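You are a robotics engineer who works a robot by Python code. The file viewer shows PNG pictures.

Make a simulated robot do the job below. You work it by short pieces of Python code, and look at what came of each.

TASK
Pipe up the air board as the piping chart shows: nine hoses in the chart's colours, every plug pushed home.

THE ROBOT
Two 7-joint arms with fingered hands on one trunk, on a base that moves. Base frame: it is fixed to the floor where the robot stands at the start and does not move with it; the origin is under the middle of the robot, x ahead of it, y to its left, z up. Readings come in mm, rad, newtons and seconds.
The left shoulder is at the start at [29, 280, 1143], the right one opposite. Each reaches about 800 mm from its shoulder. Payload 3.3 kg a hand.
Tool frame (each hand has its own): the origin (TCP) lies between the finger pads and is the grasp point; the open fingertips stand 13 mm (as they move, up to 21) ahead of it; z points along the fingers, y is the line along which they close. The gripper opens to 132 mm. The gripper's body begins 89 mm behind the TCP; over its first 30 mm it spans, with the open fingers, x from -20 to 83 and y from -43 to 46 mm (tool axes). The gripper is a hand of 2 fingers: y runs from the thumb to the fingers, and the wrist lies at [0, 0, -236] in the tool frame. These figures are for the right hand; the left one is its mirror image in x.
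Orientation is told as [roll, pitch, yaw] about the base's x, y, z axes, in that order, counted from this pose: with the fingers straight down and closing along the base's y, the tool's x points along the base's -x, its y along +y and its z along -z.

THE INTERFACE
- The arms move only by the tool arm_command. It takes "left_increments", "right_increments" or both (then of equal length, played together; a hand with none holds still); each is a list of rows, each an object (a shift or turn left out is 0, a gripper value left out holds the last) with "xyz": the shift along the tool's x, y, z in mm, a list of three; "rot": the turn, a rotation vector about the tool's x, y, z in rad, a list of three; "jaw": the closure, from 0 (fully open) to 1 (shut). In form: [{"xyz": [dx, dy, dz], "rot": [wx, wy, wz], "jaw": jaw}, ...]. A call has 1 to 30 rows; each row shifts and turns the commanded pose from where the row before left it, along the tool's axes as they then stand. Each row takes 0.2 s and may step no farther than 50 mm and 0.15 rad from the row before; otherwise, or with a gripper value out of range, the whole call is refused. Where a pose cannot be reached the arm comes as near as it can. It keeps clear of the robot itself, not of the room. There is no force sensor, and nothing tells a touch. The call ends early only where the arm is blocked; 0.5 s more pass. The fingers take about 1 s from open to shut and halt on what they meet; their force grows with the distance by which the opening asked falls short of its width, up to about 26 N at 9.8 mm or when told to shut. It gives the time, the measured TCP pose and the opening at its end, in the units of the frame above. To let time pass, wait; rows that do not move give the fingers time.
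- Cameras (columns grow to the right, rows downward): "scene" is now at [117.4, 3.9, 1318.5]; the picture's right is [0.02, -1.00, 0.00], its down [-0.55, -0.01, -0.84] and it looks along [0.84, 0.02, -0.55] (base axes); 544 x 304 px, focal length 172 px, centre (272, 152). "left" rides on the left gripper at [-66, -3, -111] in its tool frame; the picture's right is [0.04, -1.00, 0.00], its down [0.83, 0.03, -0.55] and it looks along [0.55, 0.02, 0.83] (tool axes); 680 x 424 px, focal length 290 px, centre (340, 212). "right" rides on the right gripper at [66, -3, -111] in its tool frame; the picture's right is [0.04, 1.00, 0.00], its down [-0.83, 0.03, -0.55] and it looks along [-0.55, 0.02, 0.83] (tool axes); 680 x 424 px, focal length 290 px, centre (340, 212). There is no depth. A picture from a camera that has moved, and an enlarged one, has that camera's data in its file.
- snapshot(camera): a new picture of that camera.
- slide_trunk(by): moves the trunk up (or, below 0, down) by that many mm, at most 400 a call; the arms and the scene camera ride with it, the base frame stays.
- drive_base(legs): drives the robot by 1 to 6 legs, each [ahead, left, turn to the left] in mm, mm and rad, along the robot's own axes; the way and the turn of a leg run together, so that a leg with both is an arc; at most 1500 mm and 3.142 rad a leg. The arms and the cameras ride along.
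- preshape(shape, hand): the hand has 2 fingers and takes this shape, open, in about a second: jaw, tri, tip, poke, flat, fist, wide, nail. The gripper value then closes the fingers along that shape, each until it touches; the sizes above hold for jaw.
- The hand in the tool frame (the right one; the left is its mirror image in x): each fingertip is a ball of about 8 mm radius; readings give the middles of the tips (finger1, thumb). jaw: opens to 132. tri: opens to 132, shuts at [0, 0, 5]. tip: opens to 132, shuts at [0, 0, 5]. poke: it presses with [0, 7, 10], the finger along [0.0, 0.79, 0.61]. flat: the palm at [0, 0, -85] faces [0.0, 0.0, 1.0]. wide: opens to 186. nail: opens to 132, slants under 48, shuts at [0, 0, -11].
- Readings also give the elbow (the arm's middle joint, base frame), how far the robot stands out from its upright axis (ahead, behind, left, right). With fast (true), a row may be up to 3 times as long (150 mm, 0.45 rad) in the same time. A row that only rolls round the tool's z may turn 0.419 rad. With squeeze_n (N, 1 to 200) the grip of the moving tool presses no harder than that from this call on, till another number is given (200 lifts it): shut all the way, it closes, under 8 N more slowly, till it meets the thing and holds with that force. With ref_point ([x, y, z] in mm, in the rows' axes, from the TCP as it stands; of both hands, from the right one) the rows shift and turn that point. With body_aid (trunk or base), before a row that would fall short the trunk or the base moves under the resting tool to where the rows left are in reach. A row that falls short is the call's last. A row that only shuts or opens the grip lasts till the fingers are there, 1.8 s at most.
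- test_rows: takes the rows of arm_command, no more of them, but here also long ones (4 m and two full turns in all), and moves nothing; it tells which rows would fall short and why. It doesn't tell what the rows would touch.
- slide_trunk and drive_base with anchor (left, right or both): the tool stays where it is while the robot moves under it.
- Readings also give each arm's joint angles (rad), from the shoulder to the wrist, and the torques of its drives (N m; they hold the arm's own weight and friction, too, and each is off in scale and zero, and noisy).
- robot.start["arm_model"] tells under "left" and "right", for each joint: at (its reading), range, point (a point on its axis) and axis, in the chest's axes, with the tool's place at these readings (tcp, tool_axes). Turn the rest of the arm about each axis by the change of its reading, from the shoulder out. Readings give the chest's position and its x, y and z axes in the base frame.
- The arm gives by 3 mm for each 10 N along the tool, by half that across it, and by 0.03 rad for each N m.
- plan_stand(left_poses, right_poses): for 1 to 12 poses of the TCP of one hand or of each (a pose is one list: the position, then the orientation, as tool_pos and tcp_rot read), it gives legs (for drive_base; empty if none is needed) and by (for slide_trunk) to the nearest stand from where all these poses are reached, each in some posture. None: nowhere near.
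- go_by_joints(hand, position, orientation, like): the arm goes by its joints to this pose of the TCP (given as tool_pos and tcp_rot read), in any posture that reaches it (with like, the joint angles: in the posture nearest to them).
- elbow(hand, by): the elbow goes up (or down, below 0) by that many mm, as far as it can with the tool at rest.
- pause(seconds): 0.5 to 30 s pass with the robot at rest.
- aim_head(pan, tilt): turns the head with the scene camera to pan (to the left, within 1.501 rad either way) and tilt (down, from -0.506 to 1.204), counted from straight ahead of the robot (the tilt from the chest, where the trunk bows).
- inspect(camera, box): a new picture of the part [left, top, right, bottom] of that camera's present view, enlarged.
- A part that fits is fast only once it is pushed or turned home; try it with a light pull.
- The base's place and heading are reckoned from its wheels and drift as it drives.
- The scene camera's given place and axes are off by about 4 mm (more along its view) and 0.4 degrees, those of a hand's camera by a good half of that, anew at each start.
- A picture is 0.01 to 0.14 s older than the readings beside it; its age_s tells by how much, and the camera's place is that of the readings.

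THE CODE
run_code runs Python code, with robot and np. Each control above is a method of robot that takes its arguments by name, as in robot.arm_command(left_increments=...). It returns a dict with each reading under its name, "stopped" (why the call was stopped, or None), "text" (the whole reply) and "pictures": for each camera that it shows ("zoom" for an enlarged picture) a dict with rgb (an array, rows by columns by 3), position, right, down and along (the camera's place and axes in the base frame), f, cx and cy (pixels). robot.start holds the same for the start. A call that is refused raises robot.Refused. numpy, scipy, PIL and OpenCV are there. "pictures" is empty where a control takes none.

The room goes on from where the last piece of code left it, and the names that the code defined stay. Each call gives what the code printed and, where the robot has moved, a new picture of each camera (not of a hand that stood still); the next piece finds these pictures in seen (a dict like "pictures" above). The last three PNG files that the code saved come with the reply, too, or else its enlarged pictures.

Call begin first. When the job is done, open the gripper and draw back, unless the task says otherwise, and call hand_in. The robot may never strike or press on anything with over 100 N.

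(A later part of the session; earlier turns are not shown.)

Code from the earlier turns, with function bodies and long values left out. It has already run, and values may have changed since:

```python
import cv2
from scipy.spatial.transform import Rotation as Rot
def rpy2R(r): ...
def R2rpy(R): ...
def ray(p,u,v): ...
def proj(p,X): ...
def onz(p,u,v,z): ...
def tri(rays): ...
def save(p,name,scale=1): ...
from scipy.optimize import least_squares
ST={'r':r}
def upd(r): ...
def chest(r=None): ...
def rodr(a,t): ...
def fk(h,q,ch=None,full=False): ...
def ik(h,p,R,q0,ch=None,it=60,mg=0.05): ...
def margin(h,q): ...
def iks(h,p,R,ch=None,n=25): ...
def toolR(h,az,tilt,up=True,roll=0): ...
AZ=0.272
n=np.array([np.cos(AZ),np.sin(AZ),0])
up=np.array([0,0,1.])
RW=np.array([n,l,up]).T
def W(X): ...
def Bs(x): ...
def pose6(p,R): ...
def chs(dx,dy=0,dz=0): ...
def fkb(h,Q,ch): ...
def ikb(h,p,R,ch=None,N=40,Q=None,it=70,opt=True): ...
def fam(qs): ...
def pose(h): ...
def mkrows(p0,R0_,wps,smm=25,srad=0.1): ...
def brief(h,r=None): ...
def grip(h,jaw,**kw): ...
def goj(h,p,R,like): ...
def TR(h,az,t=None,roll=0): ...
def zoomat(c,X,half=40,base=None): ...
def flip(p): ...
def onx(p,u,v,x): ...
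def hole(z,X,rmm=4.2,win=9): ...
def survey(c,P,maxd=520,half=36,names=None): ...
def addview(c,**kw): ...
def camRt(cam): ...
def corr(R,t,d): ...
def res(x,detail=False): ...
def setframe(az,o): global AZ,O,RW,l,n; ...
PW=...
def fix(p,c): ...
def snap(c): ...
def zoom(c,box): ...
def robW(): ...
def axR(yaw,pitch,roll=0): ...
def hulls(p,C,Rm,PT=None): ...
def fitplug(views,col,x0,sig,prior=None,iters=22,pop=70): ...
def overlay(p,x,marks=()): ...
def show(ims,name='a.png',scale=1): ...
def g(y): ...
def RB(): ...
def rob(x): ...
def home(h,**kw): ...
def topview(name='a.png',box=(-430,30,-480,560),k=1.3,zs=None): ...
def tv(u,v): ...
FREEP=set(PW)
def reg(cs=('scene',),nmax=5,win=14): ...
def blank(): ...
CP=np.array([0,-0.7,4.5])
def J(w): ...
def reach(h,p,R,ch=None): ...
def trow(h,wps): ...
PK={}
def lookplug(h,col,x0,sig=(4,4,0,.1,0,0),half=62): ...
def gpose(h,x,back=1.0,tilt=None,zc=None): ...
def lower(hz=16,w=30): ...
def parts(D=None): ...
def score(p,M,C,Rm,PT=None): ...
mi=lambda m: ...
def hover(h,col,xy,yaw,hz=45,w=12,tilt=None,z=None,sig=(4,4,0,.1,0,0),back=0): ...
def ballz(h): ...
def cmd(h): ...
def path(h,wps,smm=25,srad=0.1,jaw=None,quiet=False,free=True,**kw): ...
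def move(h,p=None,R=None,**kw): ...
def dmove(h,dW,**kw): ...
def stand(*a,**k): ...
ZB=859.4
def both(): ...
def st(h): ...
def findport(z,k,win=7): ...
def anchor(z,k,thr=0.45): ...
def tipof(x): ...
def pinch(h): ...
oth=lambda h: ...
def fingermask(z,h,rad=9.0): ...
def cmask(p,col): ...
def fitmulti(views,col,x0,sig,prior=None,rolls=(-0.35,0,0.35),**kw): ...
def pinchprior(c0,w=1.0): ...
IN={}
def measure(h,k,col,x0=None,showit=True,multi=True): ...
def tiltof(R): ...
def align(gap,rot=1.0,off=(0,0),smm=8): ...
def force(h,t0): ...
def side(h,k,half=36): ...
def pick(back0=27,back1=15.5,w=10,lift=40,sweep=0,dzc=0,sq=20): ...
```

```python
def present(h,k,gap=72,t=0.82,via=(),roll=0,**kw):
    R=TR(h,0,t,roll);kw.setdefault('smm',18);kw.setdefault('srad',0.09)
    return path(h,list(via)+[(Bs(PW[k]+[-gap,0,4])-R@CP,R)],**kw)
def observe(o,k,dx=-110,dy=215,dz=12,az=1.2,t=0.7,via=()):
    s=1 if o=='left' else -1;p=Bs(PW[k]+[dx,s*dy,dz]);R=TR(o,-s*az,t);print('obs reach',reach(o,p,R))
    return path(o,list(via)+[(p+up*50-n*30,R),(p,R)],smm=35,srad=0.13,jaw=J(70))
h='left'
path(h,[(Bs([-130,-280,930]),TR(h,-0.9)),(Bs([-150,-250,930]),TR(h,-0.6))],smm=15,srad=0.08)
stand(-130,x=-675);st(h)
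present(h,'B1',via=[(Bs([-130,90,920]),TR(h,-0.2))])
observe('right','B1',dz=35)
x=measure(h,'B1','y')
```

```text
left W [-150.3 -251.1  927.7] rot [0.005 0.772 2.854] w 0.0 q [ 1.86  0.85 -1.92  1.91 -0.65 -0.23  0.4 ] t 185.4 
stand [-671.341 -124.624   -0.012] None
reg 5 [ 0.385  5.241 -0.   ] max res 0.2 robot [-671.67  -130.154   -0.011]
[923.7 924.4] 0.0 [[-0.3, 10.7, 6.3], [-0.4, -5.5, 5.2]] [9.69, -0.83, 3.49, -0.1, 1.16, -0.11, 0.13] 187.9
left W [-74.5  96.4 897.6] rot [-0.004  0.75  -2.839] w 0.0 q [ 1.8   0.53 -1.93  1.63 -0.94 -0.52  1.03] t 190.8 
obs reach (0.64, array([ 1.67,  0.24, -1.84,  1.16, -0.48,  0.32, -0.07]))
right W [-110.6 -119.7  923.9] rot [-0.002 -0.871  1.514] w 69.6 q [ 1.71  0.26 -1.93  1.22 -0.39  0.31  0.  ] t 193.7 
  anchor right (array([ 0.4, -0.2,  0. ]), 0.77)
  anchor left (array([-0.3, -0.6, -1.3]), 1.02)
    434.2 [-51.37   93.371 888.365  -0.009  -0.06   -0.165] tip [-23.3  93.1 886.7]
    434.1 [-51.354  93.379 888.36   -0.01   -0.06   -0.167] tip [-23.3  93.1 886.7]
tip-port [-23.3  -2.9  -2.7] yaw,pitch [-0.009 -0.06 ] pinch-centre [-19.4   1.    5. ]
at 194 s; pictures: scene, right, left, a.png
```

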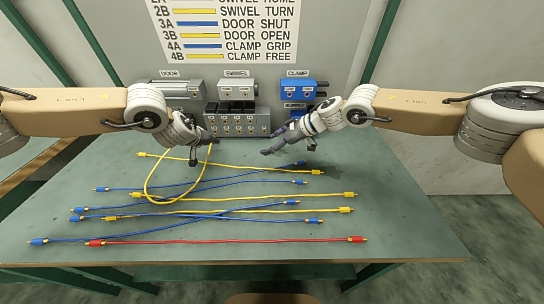

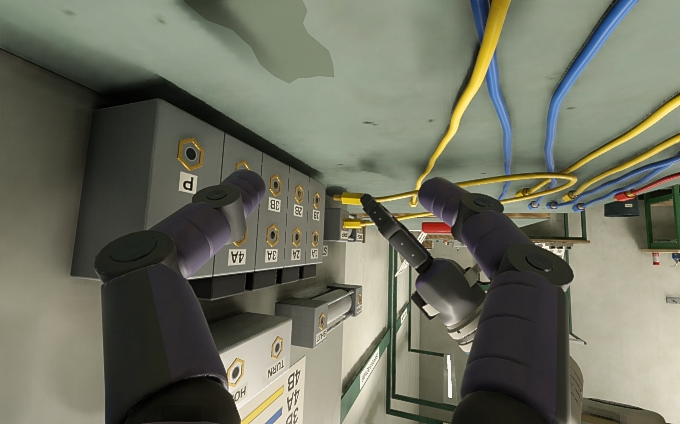

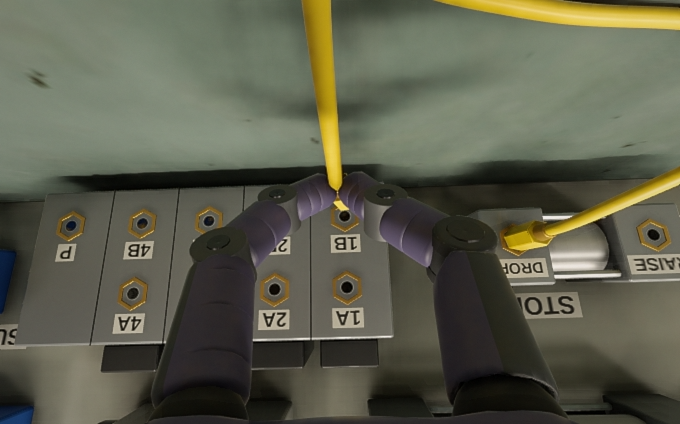

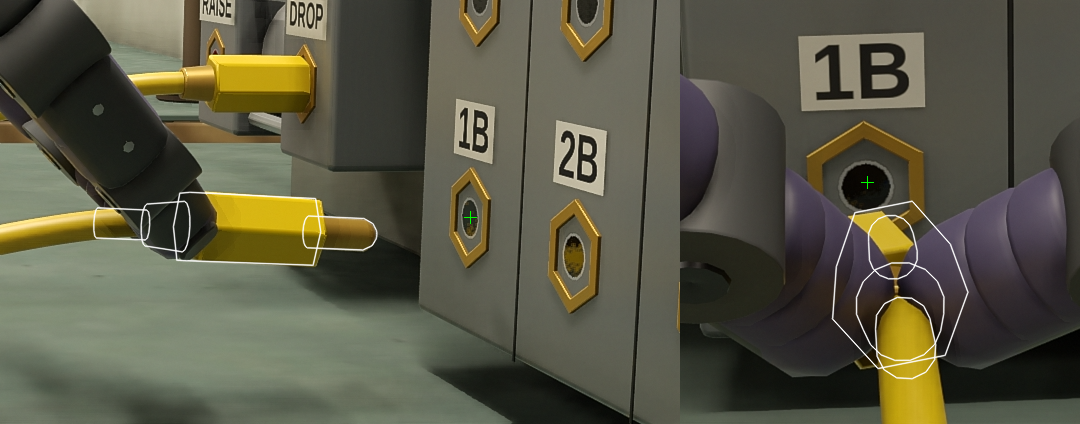

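```python
def cmask(p,col):
    im=cv2.GaussianBlur(p['rgb'],(0,0),0.7).astype(np.float32);R,G,B=im[...,0],im[...,1],im[...,2];S=R+G+B+12
    sg=lambda x:1/(1+np.exp(-np.clip(x,-20,20)))
    gr=G/(R+1);warm=sg(((R-B)/S-0.15)/0.015)*sg((gr-0.5)/0.03)*sg((0.93-gr)/0.012)
    isb=sg((0.79-gr)/0.015)
    body={'y':warm*sg(((G-B)/S-0.2)/0.03)*(1-0.7*isb),'b':sg(((B-R)/S-0.17)/0.02)*sg(((G-R)/S-0.02)/0.012),'r':sg(((R-G)/S-0.24)/0.02)}[col]
    brass=warm*(0.55+0.45*sg((0.83-gr)/0.02))
    fing=sg(((np.minimum(R,B)-G)/S+0.002)/0.005)*sg((B/(R+1)-0.8)/0.05)
    M=[((2*m-1)*(1-fing*(1-m))).astype(np.float32) for m in (np.maximum(body,0.35*brass),np.maximum(brass,0.4*body))]
    if 'unk' in p:
        mx=im.max(2);sat=(mx-im.min(2))/(mx+1);strong=(sat>0.55)&(mx>90)
        M=[np.where(p['unk']&~(strong&(m>0)),0,m).astype(np.float32) for m in M]
    return M
def view1(c,h,k,half=None):
    Cc=pinch(h)+25*n;Pk=Bs(PW[k]);mid=(Cc+Pk)/2;base=snap(c);sep=np.abs(proj(base,Cc-25*n)-proj(base,Pk));half=half or max(36 if c!=h else 50,sep[0]/2*0.62+14,sep[1]/2+22)
    z=zoomat(c,mid-(8*n if c!=h else 0),half,base);an=anchor(z,k);fingermask(z,h);print('  anchor',c,an);return z
LOW=dict(dx=-110,dy=215,dz=30,az=1.2,t=0.7);HIGH=dict(dx=-115,dy=150,dz=175,az=1.15,t=0.95)
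def obsto(o,k,dx,dy,dz,az,t,first=False):
    s=1 if o=='left' else -1;p=Bs(PW[k]+[dx,s*dy,dz]);R=TR(o,-s*az,t);rc=reach(o,p,R)
    if rc is None or rc[0]<0.1: print('obs reach',rc)
    return path(o,([(p+up*30-n*30,R)] if first else [])+[(p,R)],smm=40,srad=0.14,jaw=J(70),quiet=True)
def crop(z,x,X,w=400,hh=300):
    im=overlay(z,x,[X]);u,v=proj(z,(X+Bs(x[:3])-12*n)/2 if x is not None else X);H,Wd=im.shape[:2]
    if z['cam']!='scene': u,v=Wd-u,H-v
    a_=int(np.clip(u-w/2,0,Wd-w));b_=int(np.clip(v-hh/2,0,H-hh));return im[b_:b_+hh,a_:a_+w]
def measure(h,k,col,x0=None,high=None,low=None,first=False):
    o=oth(h);c0=W(pinch(h));vs=[]
    obsto(o,k,**{**HIGH,**(high or {})},first=first);vs.append(view1(o,h,k))
    obsto(o,k,**{**LOW,**(low or {})});vs.append(view1(o,h,k));vs.append(view1(h,h,k))
    if x0 is None: x0=[c0[0]+20,c0[1],c0[2]-4.5,0,-0.03,0];sig=[2,2,2.5,.1,.08,.15]
    else: sig=[1.2,1,1.2,.04,.04,.15]
    x=fitmulti(vs,col,x0,sig,pinchprior(c0,0.5),rolls=(-0.3,0.25),iters=18,pop=60)
    IN.update(h=h,k=k,col=col,x=x,views=vs);print('tip-port',(tipof(x)-PW[k]).round(1),'yaw,pitch',x[3:5],'pinch-centre',(c0-x[:3]).round(1))
    show([crop(vs[0],x,Bs(PW[k]),440),crop(vs[1],x,Bs(PW[k]),440),crop(vs[2],x,Bs(PW[k]),260)]);return x
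x=measure(h,'B1','y')
```

```text
anchor right (array([ 1.5, -0.2,  0.8]), 0.83)
  anchor right (array([-0.6,  0.2, -0.2]), 0.8)
  anchor left (array([-0.3, -0.6, -1.2]), 1.02)
    769.7 [-49.269  97.274 887.976   0.129  -0.1    -0.087] tip [-21.5 100.9 885.2]
    769.1 [-49.215  97.351 887.9     0.128  -0.098  -0.096] tip [-21.4 100.9 885.1]
tip-port [-21.5   4.9  -4.2] yaw,pitch [ 0.129 -0.1  ] pinch-centre [-21.5  -2.9   5.4]
at 198 s; pictures: scene, right, a.png
```

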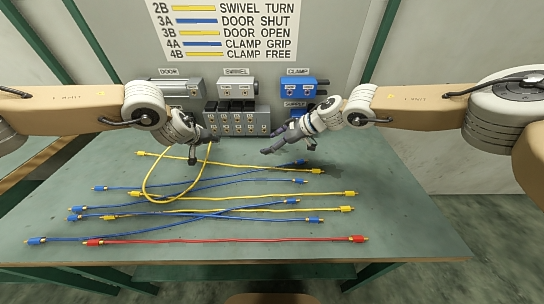

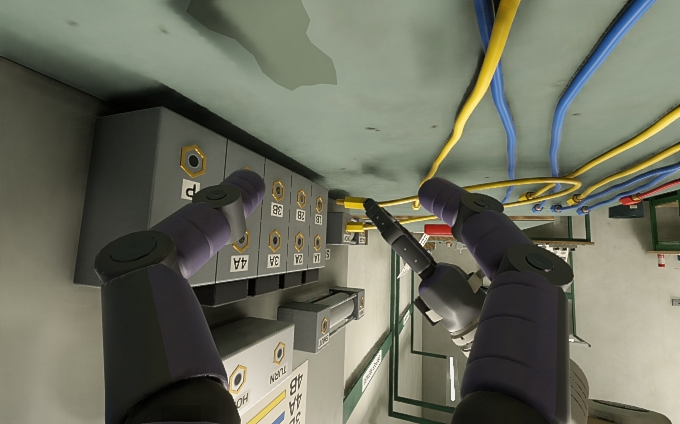

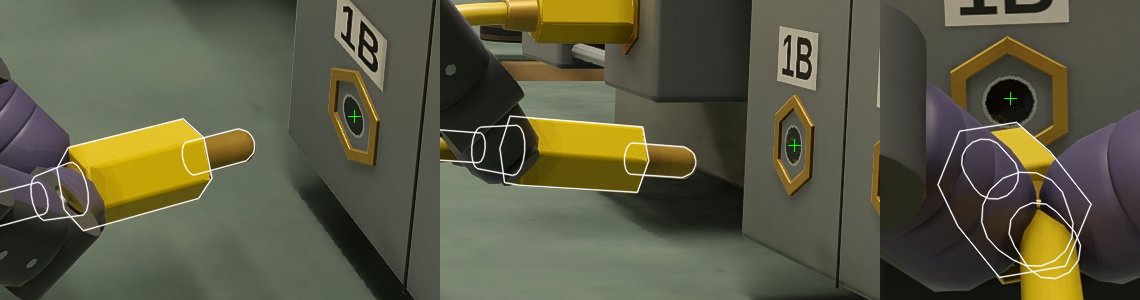

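```python
x1=align(10);x=measure(h,'B1','y',x1)
```

```text
tilt 0.72
!! off target by 6.1 [0.002 0.001 0.001] 
  anchor right (array([0.2, 0. , 0.2]), 0.78)
  anchor right (array([ 1. , -0.5, -0.2]), 0.81)
  anchor left (array([1.3, 3. , 4.9]), 0.21)
    863.6 [-39.899  94.104 890.562  -0.043   0.064  -0.198] tip [-11.8  92.9 892.4]
    863.6 [-39.893  94.128 890.53   -0.044   0.065  -0.201] tip [-11.8  92.9 892.4]
tip-port [-11.8  -3.1   3. ] yaw,pitch [-0.043  0.064] pinch-centre [-19.7   2.    0.9]
at 202 s; pictures: scene, right, left, a.png
```

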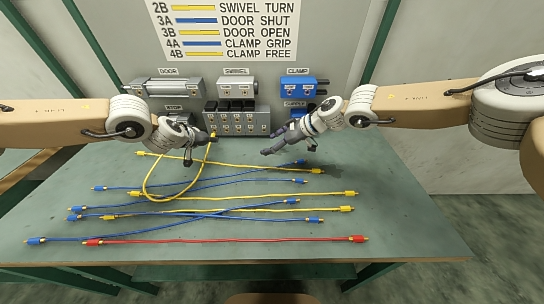

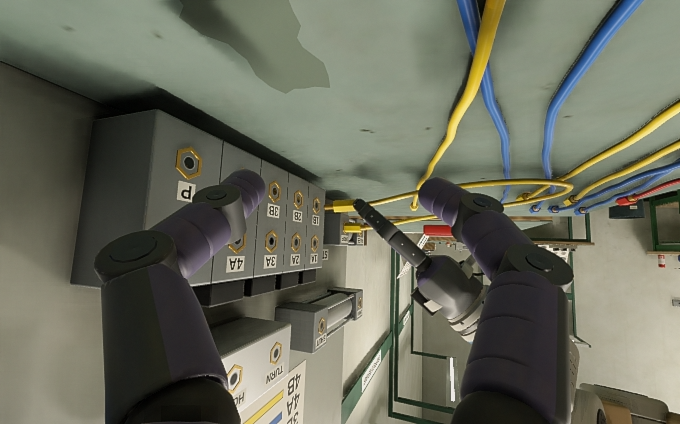

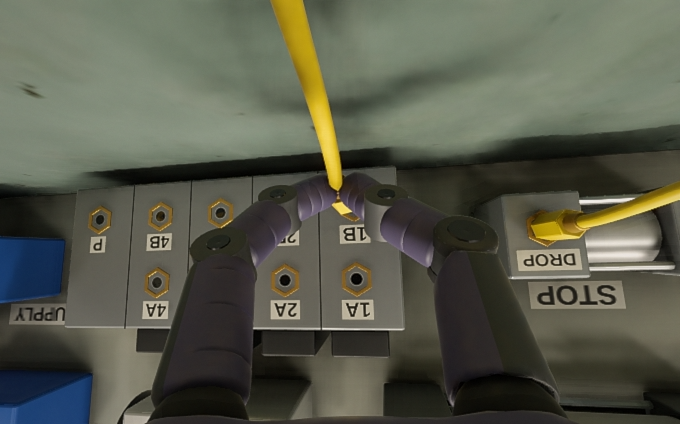

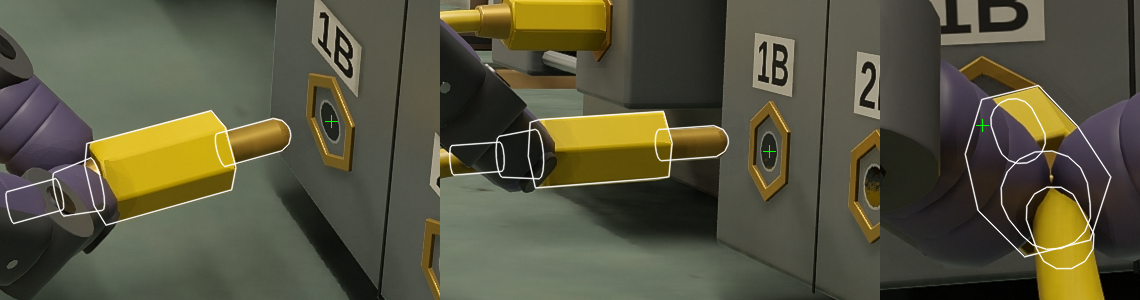

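```python
_v1=view1
def view1(c,h,k,half=None):
    z=_v1(c,h,k,half);z['pinch']=W(pinch(h));z['rot']=np.array(ST['r'][h+'_tcp_rot']);z['chest']=W(ST['r']['chest position']);return z
x1=align(7,rot=0.7);print(W(pinch(h)),ST['r']['left_tcp_rot'],W(ST['r']['chest position']));x=measure(h,'B1','y',x1)
for z in IN['views']: print(z['pinch'],z['rot'],z['chest'])
```

```text
tilt 0.76
[-56.325  96.914 892.683] [0.007, 0.807, -2.93] [-657.307 -128.22  1141.6  ]
  anchor right (array([-0.9,  0.6,  0.1]), 0.81)
  anchor right (array([-0.2,  0.2,  0.4]), 0.78)
  anchor left (array([-1. ,  0.5, -6.5]), 0.18)
    810.8 [-34.864  95.084 889.775  -0.006   0.027  -0.209] tip [ -6.7  94.9 890.5]
    810.3 [-34.779  95.135 889.759  -0.003   0.025  -0.217] tip [ -6.6  95.  890.5]
tip-port [-6.7 -1.1  1.1] yaw,pitch [-0.006  0.027] pinch-centre [-21.5   1.8   2.9]
[-56.224  96.891 892.483] [ 0.007  0.807 -2.928] [-656.999 -127.583 1142.8  ]
[-56.256  96.472 892.583] [ 0.007  0.807 -2.93 ] [-657.718 -128.194 1142.7  ]
[-56.256  96.472 892.583] [ 0.007  0.807 -2.93 ] [-657.718 -128.194 1142.7  ]
at 208 s; pictures: scene, right, left, a.png
```

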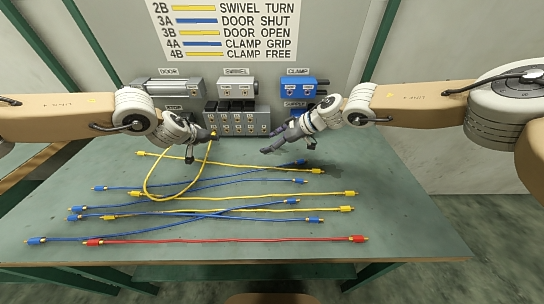

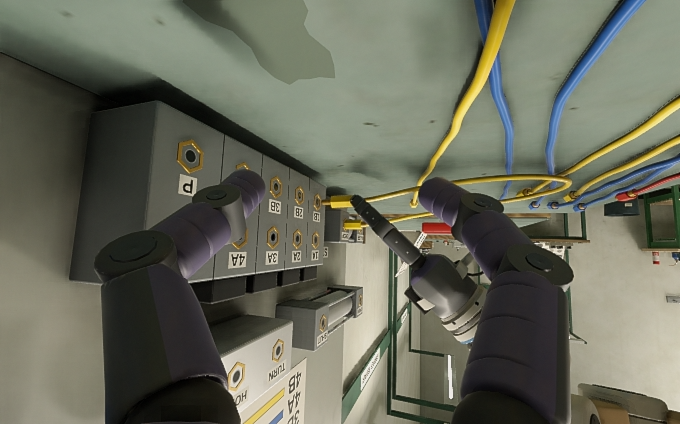

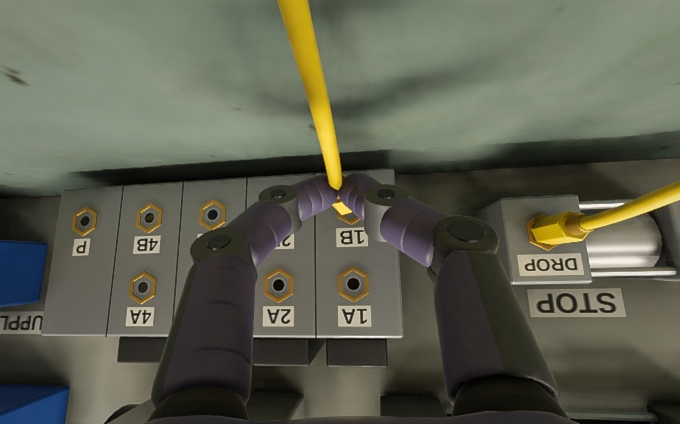

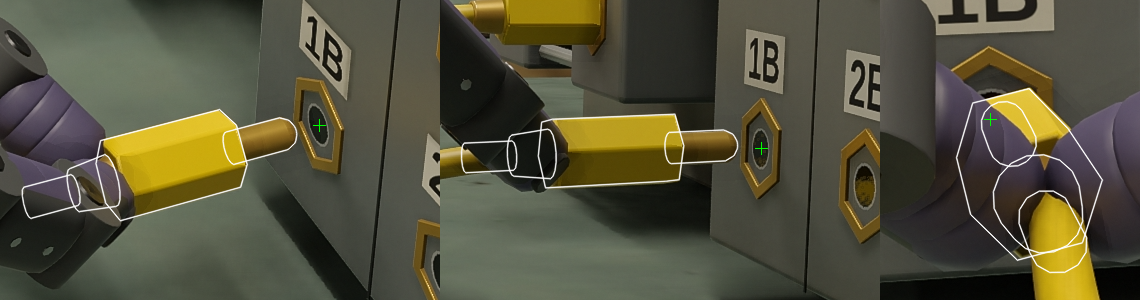

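```python
def push(gap=2.5,rot=0.0,Fmax=27):
    h,k=IN['h'],IN['k'];align(gap,rot=rot);T0=np.array(ST['r'][h+'_joint torques']);IN['T0']=T0;x0=W(pinch(h))[0];tot=0;ok=False;log=[]
    for d in (4,4,4,3,3,2.5,2,2,2,2,2,2):
        F=force(h,T0) if tot else np.zeros(3)
        lat=np.clip(-0.12*F[1:]*(np.abs(F[1:])>1.8),-0.5,0.5) if tot>gap+6 else (0,0)
        dmove(h,[d,lat[0],lat[1]],smm=2.5,quiet=True);tot+=d;F=force(h,T0);adv=W(pinch(h))[0]-x0-gap;log.append((round(adv,1),F.tolist()))
        if F[0]>8 and adv<3.5: print('MISSED the bore');dmove(h,[-tot-2,0,0],smm=4,quiet=True);break
        if F[0]>18.5 and adv>13.0: ok=True;break
        if F[0]>Fmax: break
    print(log);IN['ok']=ok;return ok
def pulltest(target=-4):
    h,k,T0=IN['h'],IN['k'],IN['T0'];ims=[flip(side(h,k))[90:330,140:540]];x0=W(pinch(h))[0]
    F=force(h,T0);dmove(h,[-np.clip(F[0]/2.6,3,9),0,0],smm=3,quiet=True)
    for i in range(4):
        F=force(h,T0)
        if F[0]<target: break
        dmove(h,[-2,0,0],smm=2,quiet=True)
    print('pull',force(h,T0),'pinch moved',round(W(pinch(h))[0]-x0,1));ims.append(flip(side(h,k))[90:330,140:540]);dmove(h,[1.5,0,0],quiet=True);return ims
def release(w=22,out=(-25,0,42)):
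    h,k=IN['h'],IN['k'];grip(h,J(w));dmove(h,out,smm=12,free=True,quiet=True);FREEP.discard(k);return [flip(side(h,k))[90:330,140:540]]
def finish(**kw):
    if push(**kw): show(pulltest()+release())
    else: show([flip(side(IN['h'],IN['k']))])
finish()
```

```text
tilt 0.76
[(np.float64(1.9), [0.4, -0.1, 0.2]), (np.float64(4.9), [5.7, -1.0, -2.0]), (np.float64(7.2), [6.8, 0.5, -2.0]), (np.float64(9.4), [8.8, -0.7, -2.2]), (np.float64(10.4), [16.8, -2.0, -4.8]), (np.float64(13.4), [14.2, -1.6, -3.7]), (np.float64(14.1), [17.1, -2.0, -4.7]), (np.float64(14.3), [23.8, -2.5, -5.8])]
pull [-5.2 -0.2  1. ] pinch moved -1.6
at 218 s; pictures: scene, left, a.png
```

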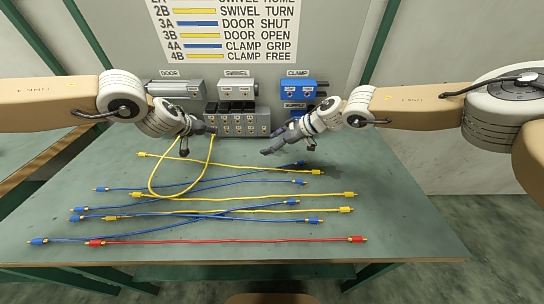

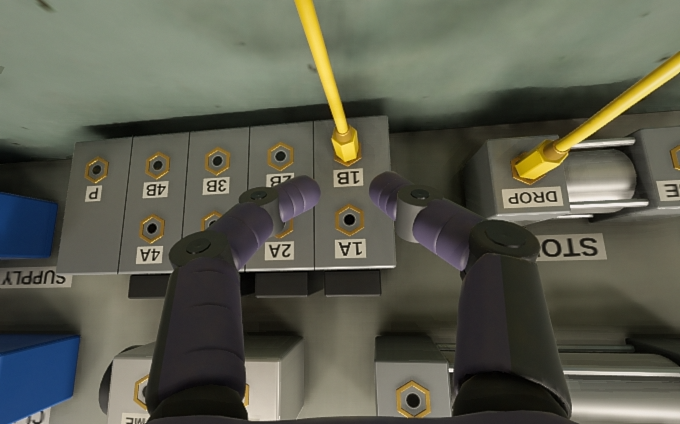

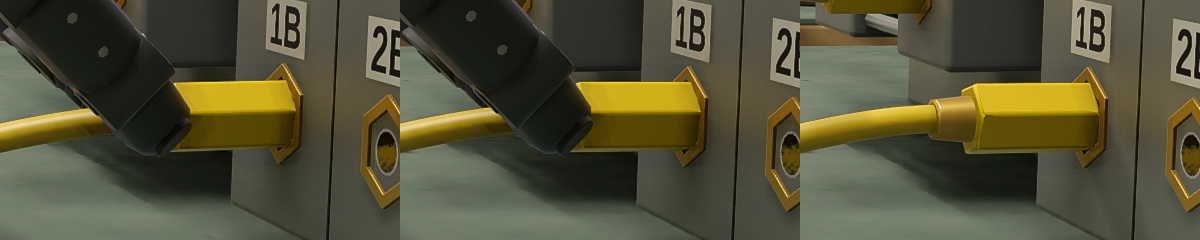

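```python
def clear(*hs):
    for h_ in hs or ('left','right'):
        p=W(cmd(h_)[0])
        if p[0]>-160 or p[2]<1000: move(h_,Bs([min(p[0]-40,-130),p[1],max(p[2]+50,1010)]),smm=30,quiet=True)
        home(h_,quiet=True)
clear()
stand(480,x=-685)
topview(box=(-450,30,-150,640),k=1.3);
```

```text
stand [-689.994  503.883   -0.014] None
reg 4 [-6.34  15.841  0.001] max res 0.2 robot [-683.283  488.561   -0.015]
at 228 s; pictures: scene, right, left, a.png
```

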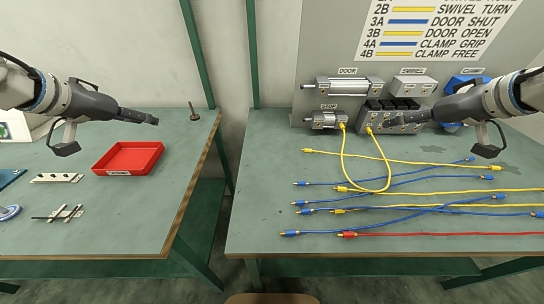

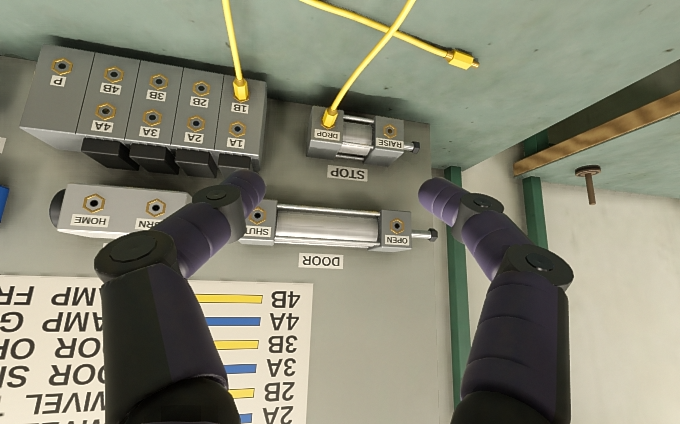

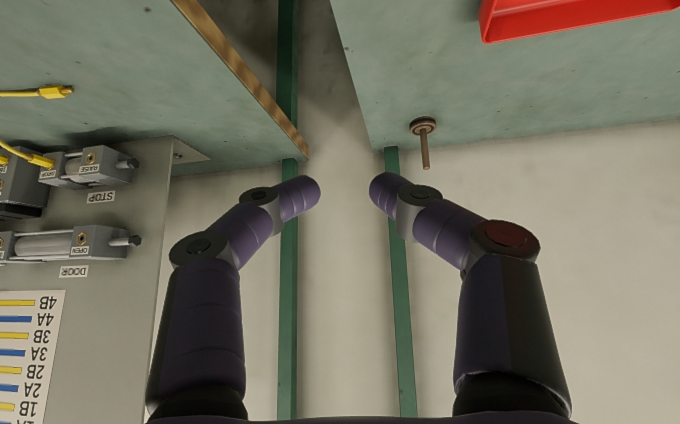

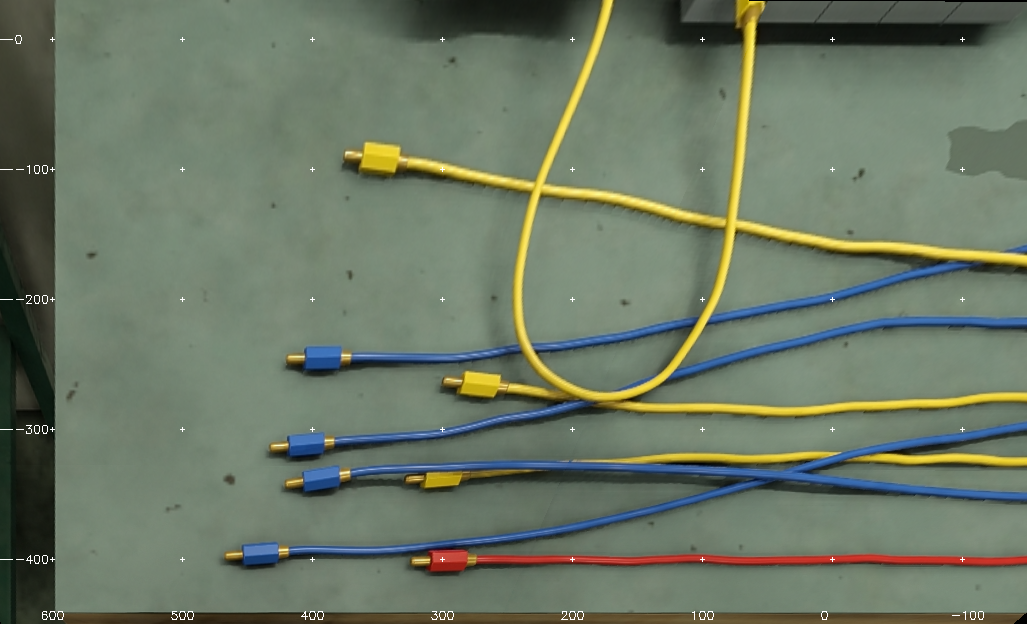

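```python
TILT=0.87
x=hover('right','b',tv(322,358),1.59,hz=50,w=10,back=10)
import shutil;shutil.copy('a.png','b.png')
if abs(x[3]-1.59)<0.15: pick()
```

```text
(0.64, array([ 1.7 ,  0.57, -1.93,  1.58, -0.64,  0.43, -0.44]))
right W [-246.1  377.8  908.5] rot [-0.002 -0.702  1.898] w 9.9 q [ 1.95  0.6  -2.14  1.68 -0.48  0.52 -0.28] t 231.2 
plug [-247.584  391.612  856.7      1.594    0.       0.   ] [367]
refit along,lateral [ 3.1 -0.7] [196]
down [861.8 860.9] [ 0.  -0.2  0.3]
slid [860.8 861.6] [ 0.2  1.3 -1.9]
[861.  860.7] 5.9 [[-0.3, 9.2, 4.4], [0.3, -10.8, 4.3]] [13.29, -0.48, 5.15, -0.43, 0.9, 0.17, 0.13] 235.3
[900.4 900.6] 2.7 [[0.3, 7.8, 5.3], [-0.5, -10.9, 5.6]] [14.1, -0.73, 5.92, -1.19, 1.09, 0.33, 0.06] 237.6
at 238 s; pictures: scene, right, b.png, a.png
```

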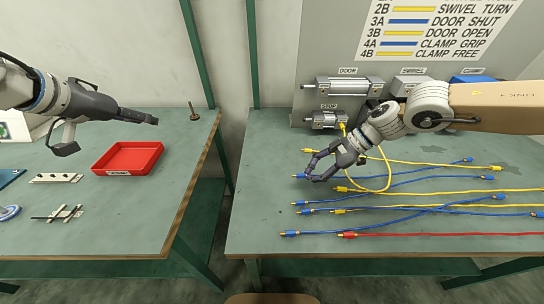

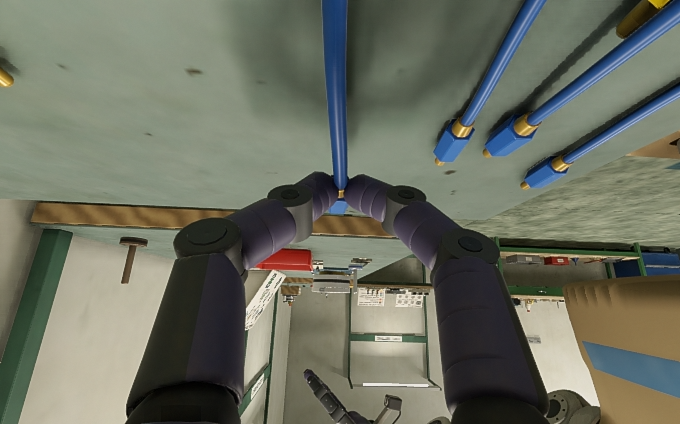

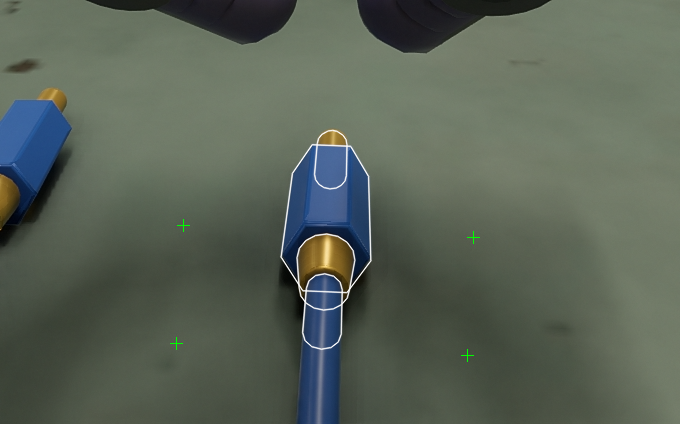

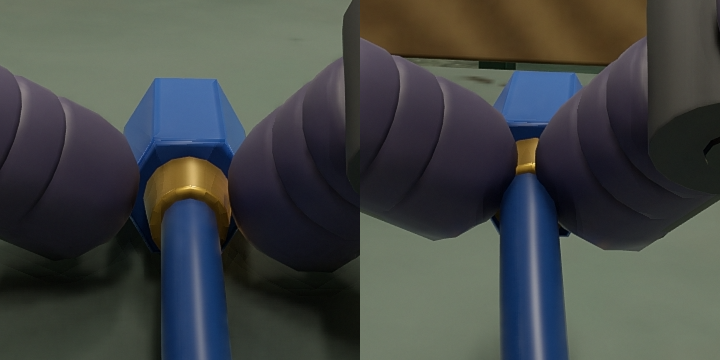

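```python
h='right'
print(reach(h,Bs([-255,555,895]),TR(h,1.5)))
move(h,Bs([-255,555,895]),TR(h,1.5),smm=15)
save(zoomat('scene',Bs([-180,0,855]),50),'b.png')
present(h,'RAISE',t=0.85,via=[(Bs([-190,440,925]),TR(h,0.8)),(Bs([-125,330,925]),TR(h,0.2))])
x=measure(h,'RAISE','b',first=True)
```

```text
(0.55, array([ 1.73,  0.15, -1.84,  1.48, -0.62,  0.22, -0.05]))
right W [-255.8  554.3  895.4] rot [-0.001 -0.698  1.813] w 2.0 q [ 1.83  0.14 -1.98  1.54 -0.48  0.24  0.05] t 240.8 
right W [-75.4 301.4 915.9] rot [-0.005 -0.722  0.311] w 2.0 q [ 1.89  0.3  -2.    1.47 -0.96 -0.37  1.14] t 245.3 
  anchor left (array([-0.8,  0.4, -1.1]), 0.81)
  anchor left (array([-1.2, -0.4, -0.9]), 0.83)
  anchor right (array([-0.2,  1.1, -0.7]), 1.08)
    859.2 [-51.594 298.017 905.964  -0.095  -0.042  -1.017] tip [-23.6 295.3 904.8]
    850.2 [-51.578 297.925 905.802  -0.086  -0.035   0.247] tip [-23.6 295.5 904.8]
tip-port [-23.6  -4.7  -4.6] yaw,pitch [-0.095 -0.042] pinch-centre [-20.2   1.8   5.9]
at 250 s; pictures: scene, right, left, b.png, a.png
```

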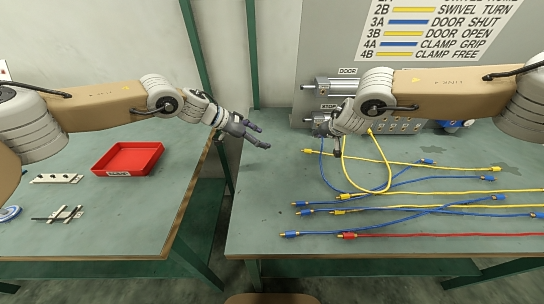

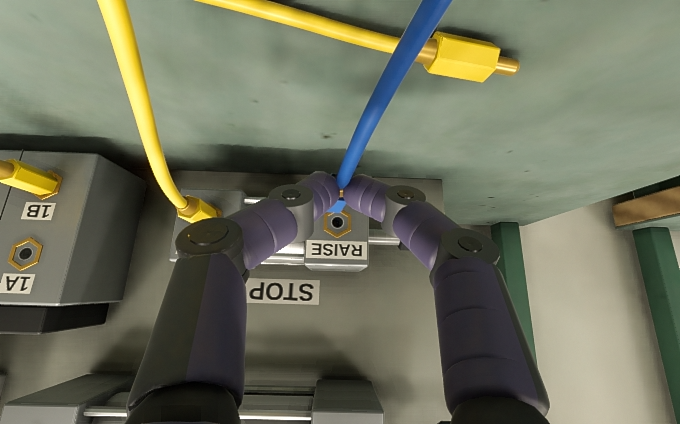

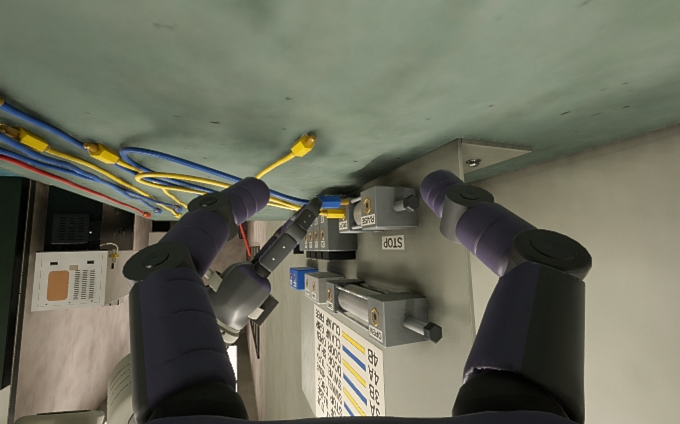

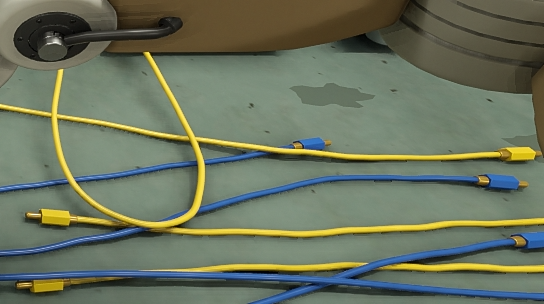

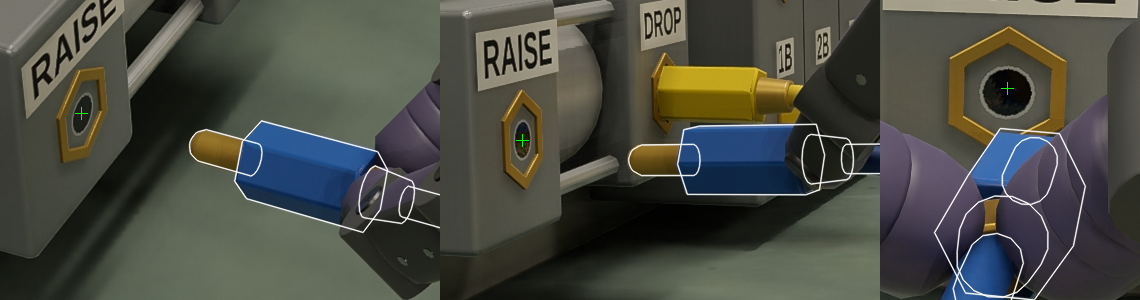

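```python
def fitmulti(views,col,x0,sig,prior=None,rolls=(-0.35,0,0.35),**kw):
    res_=[];Ms=[cmask(p,col) for p in views]
    for ro in rolls:
        x1=np.array(x0,float);x1[5]=ro;x,s_=fitplug(views,col,x1,sig,prior,**kw)
        res_.append((sum(score(p,M,Bs(x[:3]),axR(*x[3:])) for p,M in zip(views,Ms))-(prior(x) if prior else 0),x,s_))
    res_.sort(key=lambda t:-t[0]);IN['scores']=res_[0][2];return res_[0][1]
def view1(c,h,k,half=None):
    Cc=pinch(h)+25*n;Pk=Bs(PW[k]);mid=(Cc+Pk)/2;base=snap(c);sep=np.abs(proj(base,Cc-25*n)-proj(base,Pk));half=half or max(36 if c!=h else 50,sep[0]/2*0.62+14,sep[1]/2+22)
    z=zoomat(c,mid-(8*n if c!=h else 0),half,base);z['an']=anchor(z,k,0.55);fingermask(z,h);return z
def measure(h,k,col,x0=None,high=None,low=None,first=False):
    o=oth(h);c0=W(pinch(h));vs=[]
    if x0 is None: IN['hl']=(high or {},low or {})
    high=high or IN.get('hl',({},{}))[0];low=low or IN.get('hl',({},{}))[1]
    obsto(o,k,**{**HIGH,**high},first=first);vs.append(view1(o,h,k))
    obsto(o,k,**{**LOW,**low});vs.append(view1(o,h,k));vs.append(view1(h,h,k))
    if x0 is None: x0=[c0[0]+20,c0[1],c0[2]-4.5,0,-0.03,0];sig=[2,2,2.5,.1,.08,.15]
    else: sig=[1.2,1.3,1.3,.05,.05,.15]
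    x=fitmulti(vs[:2],col,x0,sig,pinchprior(c0,0.5),rolls=(-0.3,0.25),iters=18,pop=60)
    IN.update(h=h,k=k,col=col,x=x,views=vs);print('tip-port',(tipof(x)-PW[k]).round(1),'yaw,pitch',x[3:5],'pinch-centre',(c0-x[:3]).round(1),'anch',[z['an'][1] for z in vs],'sc',IN['scores'])
    IN['good']=all(z['sh'] is not None for z in vs[:2]) and min(IN['scores'])>190
    show([crop(vs[0],x,Bs(PW[k]),400,240),crop(vs[1],x,Bs(PW[k]),400,240),crop(vs[2],x,Bs(PW[k]),220,240)],'m.png');return x
def auto(nmax=3):
    h,k,col=IN['h'],IN['k'],IN['col']
    for i in range(nmax):
        x1=align(9 if i==0 else 7,rot=0.75);x=measure(h,k,col,x1);e=tipof(x)-PW[k]
        if not IN['good']: print('fit doubtful');return
        if np.abs(e[1:]).max()<2.0 and np.abs(x[3:5]).max()<0.05: return finish()
    print('not settled')
def push(gap=2.5,rot=0.0,Fmax=27):
    h,k=IN['h'],IN['k'];align(gap,rot=rot);T0=np.array(ST['r'][h+'_joint torques']);IN['T0']=T0;x0=W(pinch(h))[0];tot=0;ok=False;log=''
    for d in (4,4,4,3,3,2.5,2,2,2,2,2,2):
        F=force(h,T0) if tot else np.zeros(3)
        lat=np.clip(-0.12*F[1:]*(np.abs(F[1:])>1.8),-0.5,0.5) if tot>gap+6 else (0,0)
        dmove(h,[d,lat[0],lat[1]],smm=2.5,quiet=True);tot+=d;F=force(h,T0);adv=W(pinch(h))[0]-x0-gap;log+='%.1fmm:%.0fN '%(adv,F[0])
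        if F[0]>8 and adv<3.5: print('MISSED the bore');dmove(h,[-tot-2,0,0],smm=4,quiet=True);break
        if F[0]>19.5 and adv>13.0: ok=True;break
        if F[0]>Fmax: break
    print(log,F);IN['ok']=ok;return ok
IN['hl']=({},{});auto()
```

```text
tilt 0.82
tip-port [-7.4 -0.2  1. ] yaw,pitch [-0.018 -0.002] pinch-centre [-20.1  -0.2   3.7] anch [0.74, 0.73, 0.21] sc [438, 386]
tilt 0.82
2.1mm:-0N 4.8mm:-0N 7.6mm:2N 10.2mm:6N 10.7mm:10N 14.8mm:8N 14.6mm:9N 15.6mm:16N 15.9mm:21N  [20.8  3.1 -2.1]
pull [-7.3  0.3  1.5] pinch moved -0.8
at 266 s; pictures: scene, right, left, m.png, a.png
```

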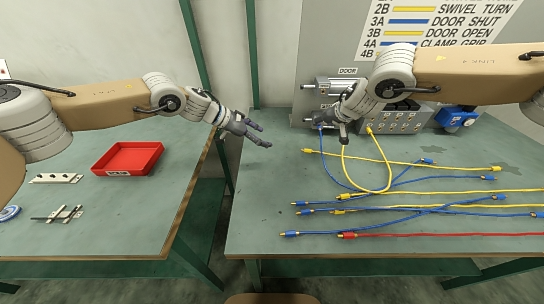

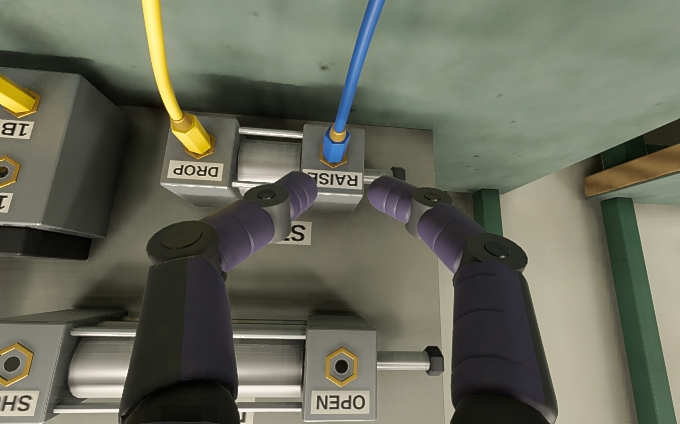

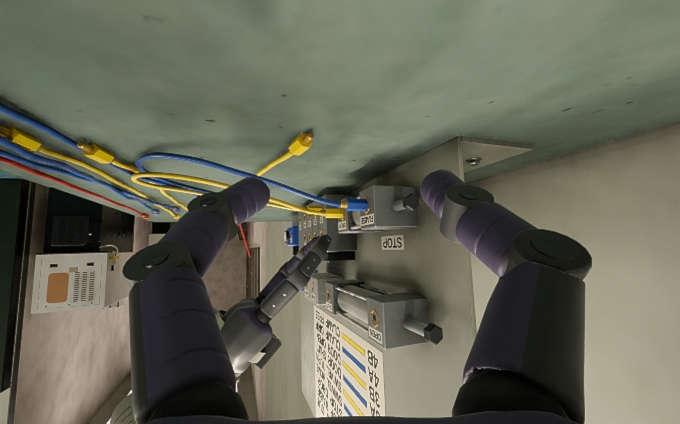

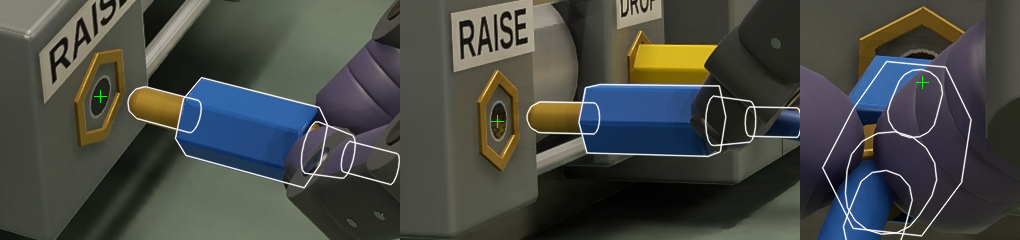

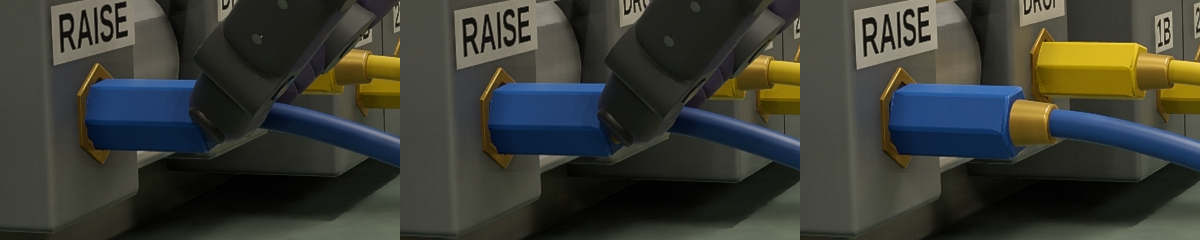

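```python
clear();stand(-100,x=-685);topview(box=(-450,30,-480,500),k=1.3);
```

```text
stand [-678.601 -132.786    0.02 ] None
reg 0 [0. 0. 0.] max res None robot [-678.601 -132.786    0.02 ]
at 277 s; pictures: scene, right, left, a.png
```

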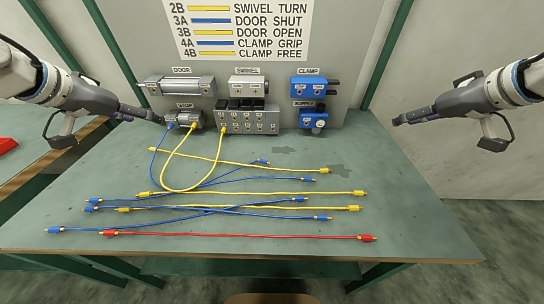

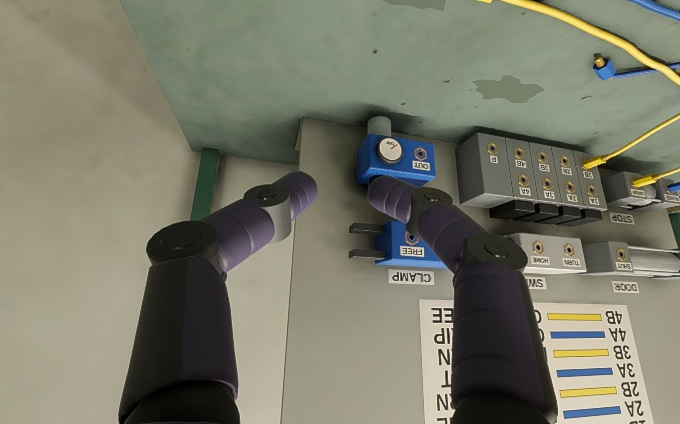

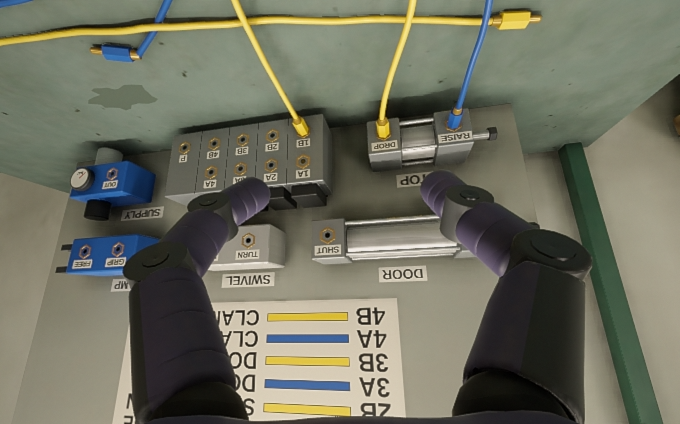

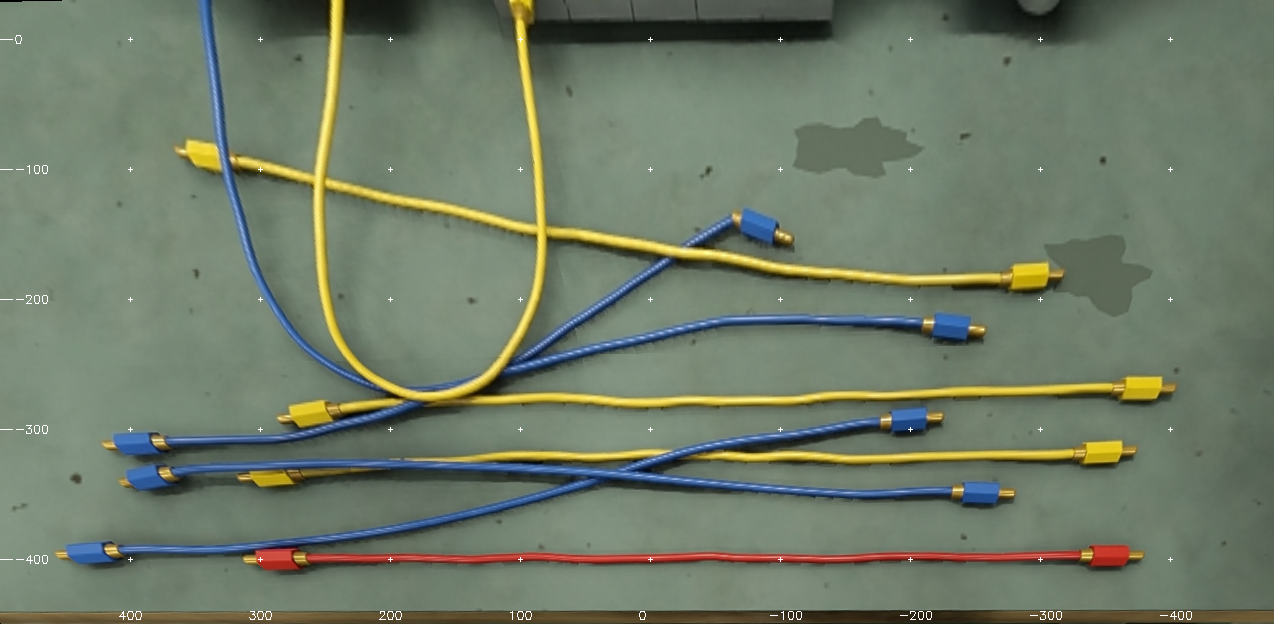

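```python
def reg(cs=('scene',),nmax=5,win=14):
    for attempt in (0,1):
        obs=[]
        for c in cs:
            base=snap(c);H,Wd=base['rgb'].shape[:2];cand=[]
            for k in FREEP:
                X=Bs(PW[k]);d=X-base['position'];u,v=proj(base,X)
                if d@base['along']>50 and 15<u<Wd-15 and 15<v<H-15 and d@n/np.linalg.norm(d)>0.4: cand.append(k)
            cand.sort(key=lambda k:PW[k][1]);got=0
            order=[cand[i] for i in dict.fromkeys([0,len(cand)-1,len(cand)//2,len(cand)//4,3*len(cand)//4]+list(range(len(cand))))] if cand else []
            for k in order[:nmax+3]:
                z=zoomat(c,Bs(PW[k]),40 if c!='scene' else 25.4,base);uv,q=findport(z,k,22)
                if q>0.45: obs.append((c,k,ray(z,*uv)));got+=1
                if got>=nmax:break
        if len(obs)>=2 or len(cs)>1: break
        cs=('scene','left','right')
    def f(x):
        Rz=Rot.from_euler('z',x[2]).as_matrix();out=[]
        for c,k,(o,d) in obs: out+=list(np.cross(Bs(Rz@PW[k]+[x[0],x[1],0])-o,d)/(1.2 if c=='scene' else 0.6))
        return np.r_[out,x[0]/6,x[1]/15,x[2]/0.008]
    s_=least_squares(f,np.zeros(3),loss='soft_l1');x=s_.x
    setframe(AZ+x[2],Bs([x[0],x[1],0]));print('reg',len(obs),x,'max res',np.abs(s_.fun[:-3]).max().round(1) if obs else None,'robot',robW())
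reg()
stand(-220,x=-680)
x=hover('left','b',(-146,-72),-2.03,hz=50,w=21,sig=(5,5,0,.12,0,0))
```

```text
reg 5 [  1.563 -15.01    0.   ] max res 0.2 robot [-680.191 -117.621    0.02 ]
stand [-678.596 -222.059   -0.004] None
reg 5 [ 1.121 -2.365  0.   ] max res 0.1 robot [-679.801 -219.434   -0.005]
None
!! off target by 90.8 [0.003 0.005 0.038] 
left W [-146.6  -67.  1000.9] rot [0.007 0.698 1.464] w 20.5 q [ 1.79  0.08 -2.5   0.23 -0.09  1.8  -0.38] t 281.7 
plug [-147.407  -69.984  856.7     -1.951    0.       0.   ] [58]
at 282 s; pictures: scene, right, left, a.png
```

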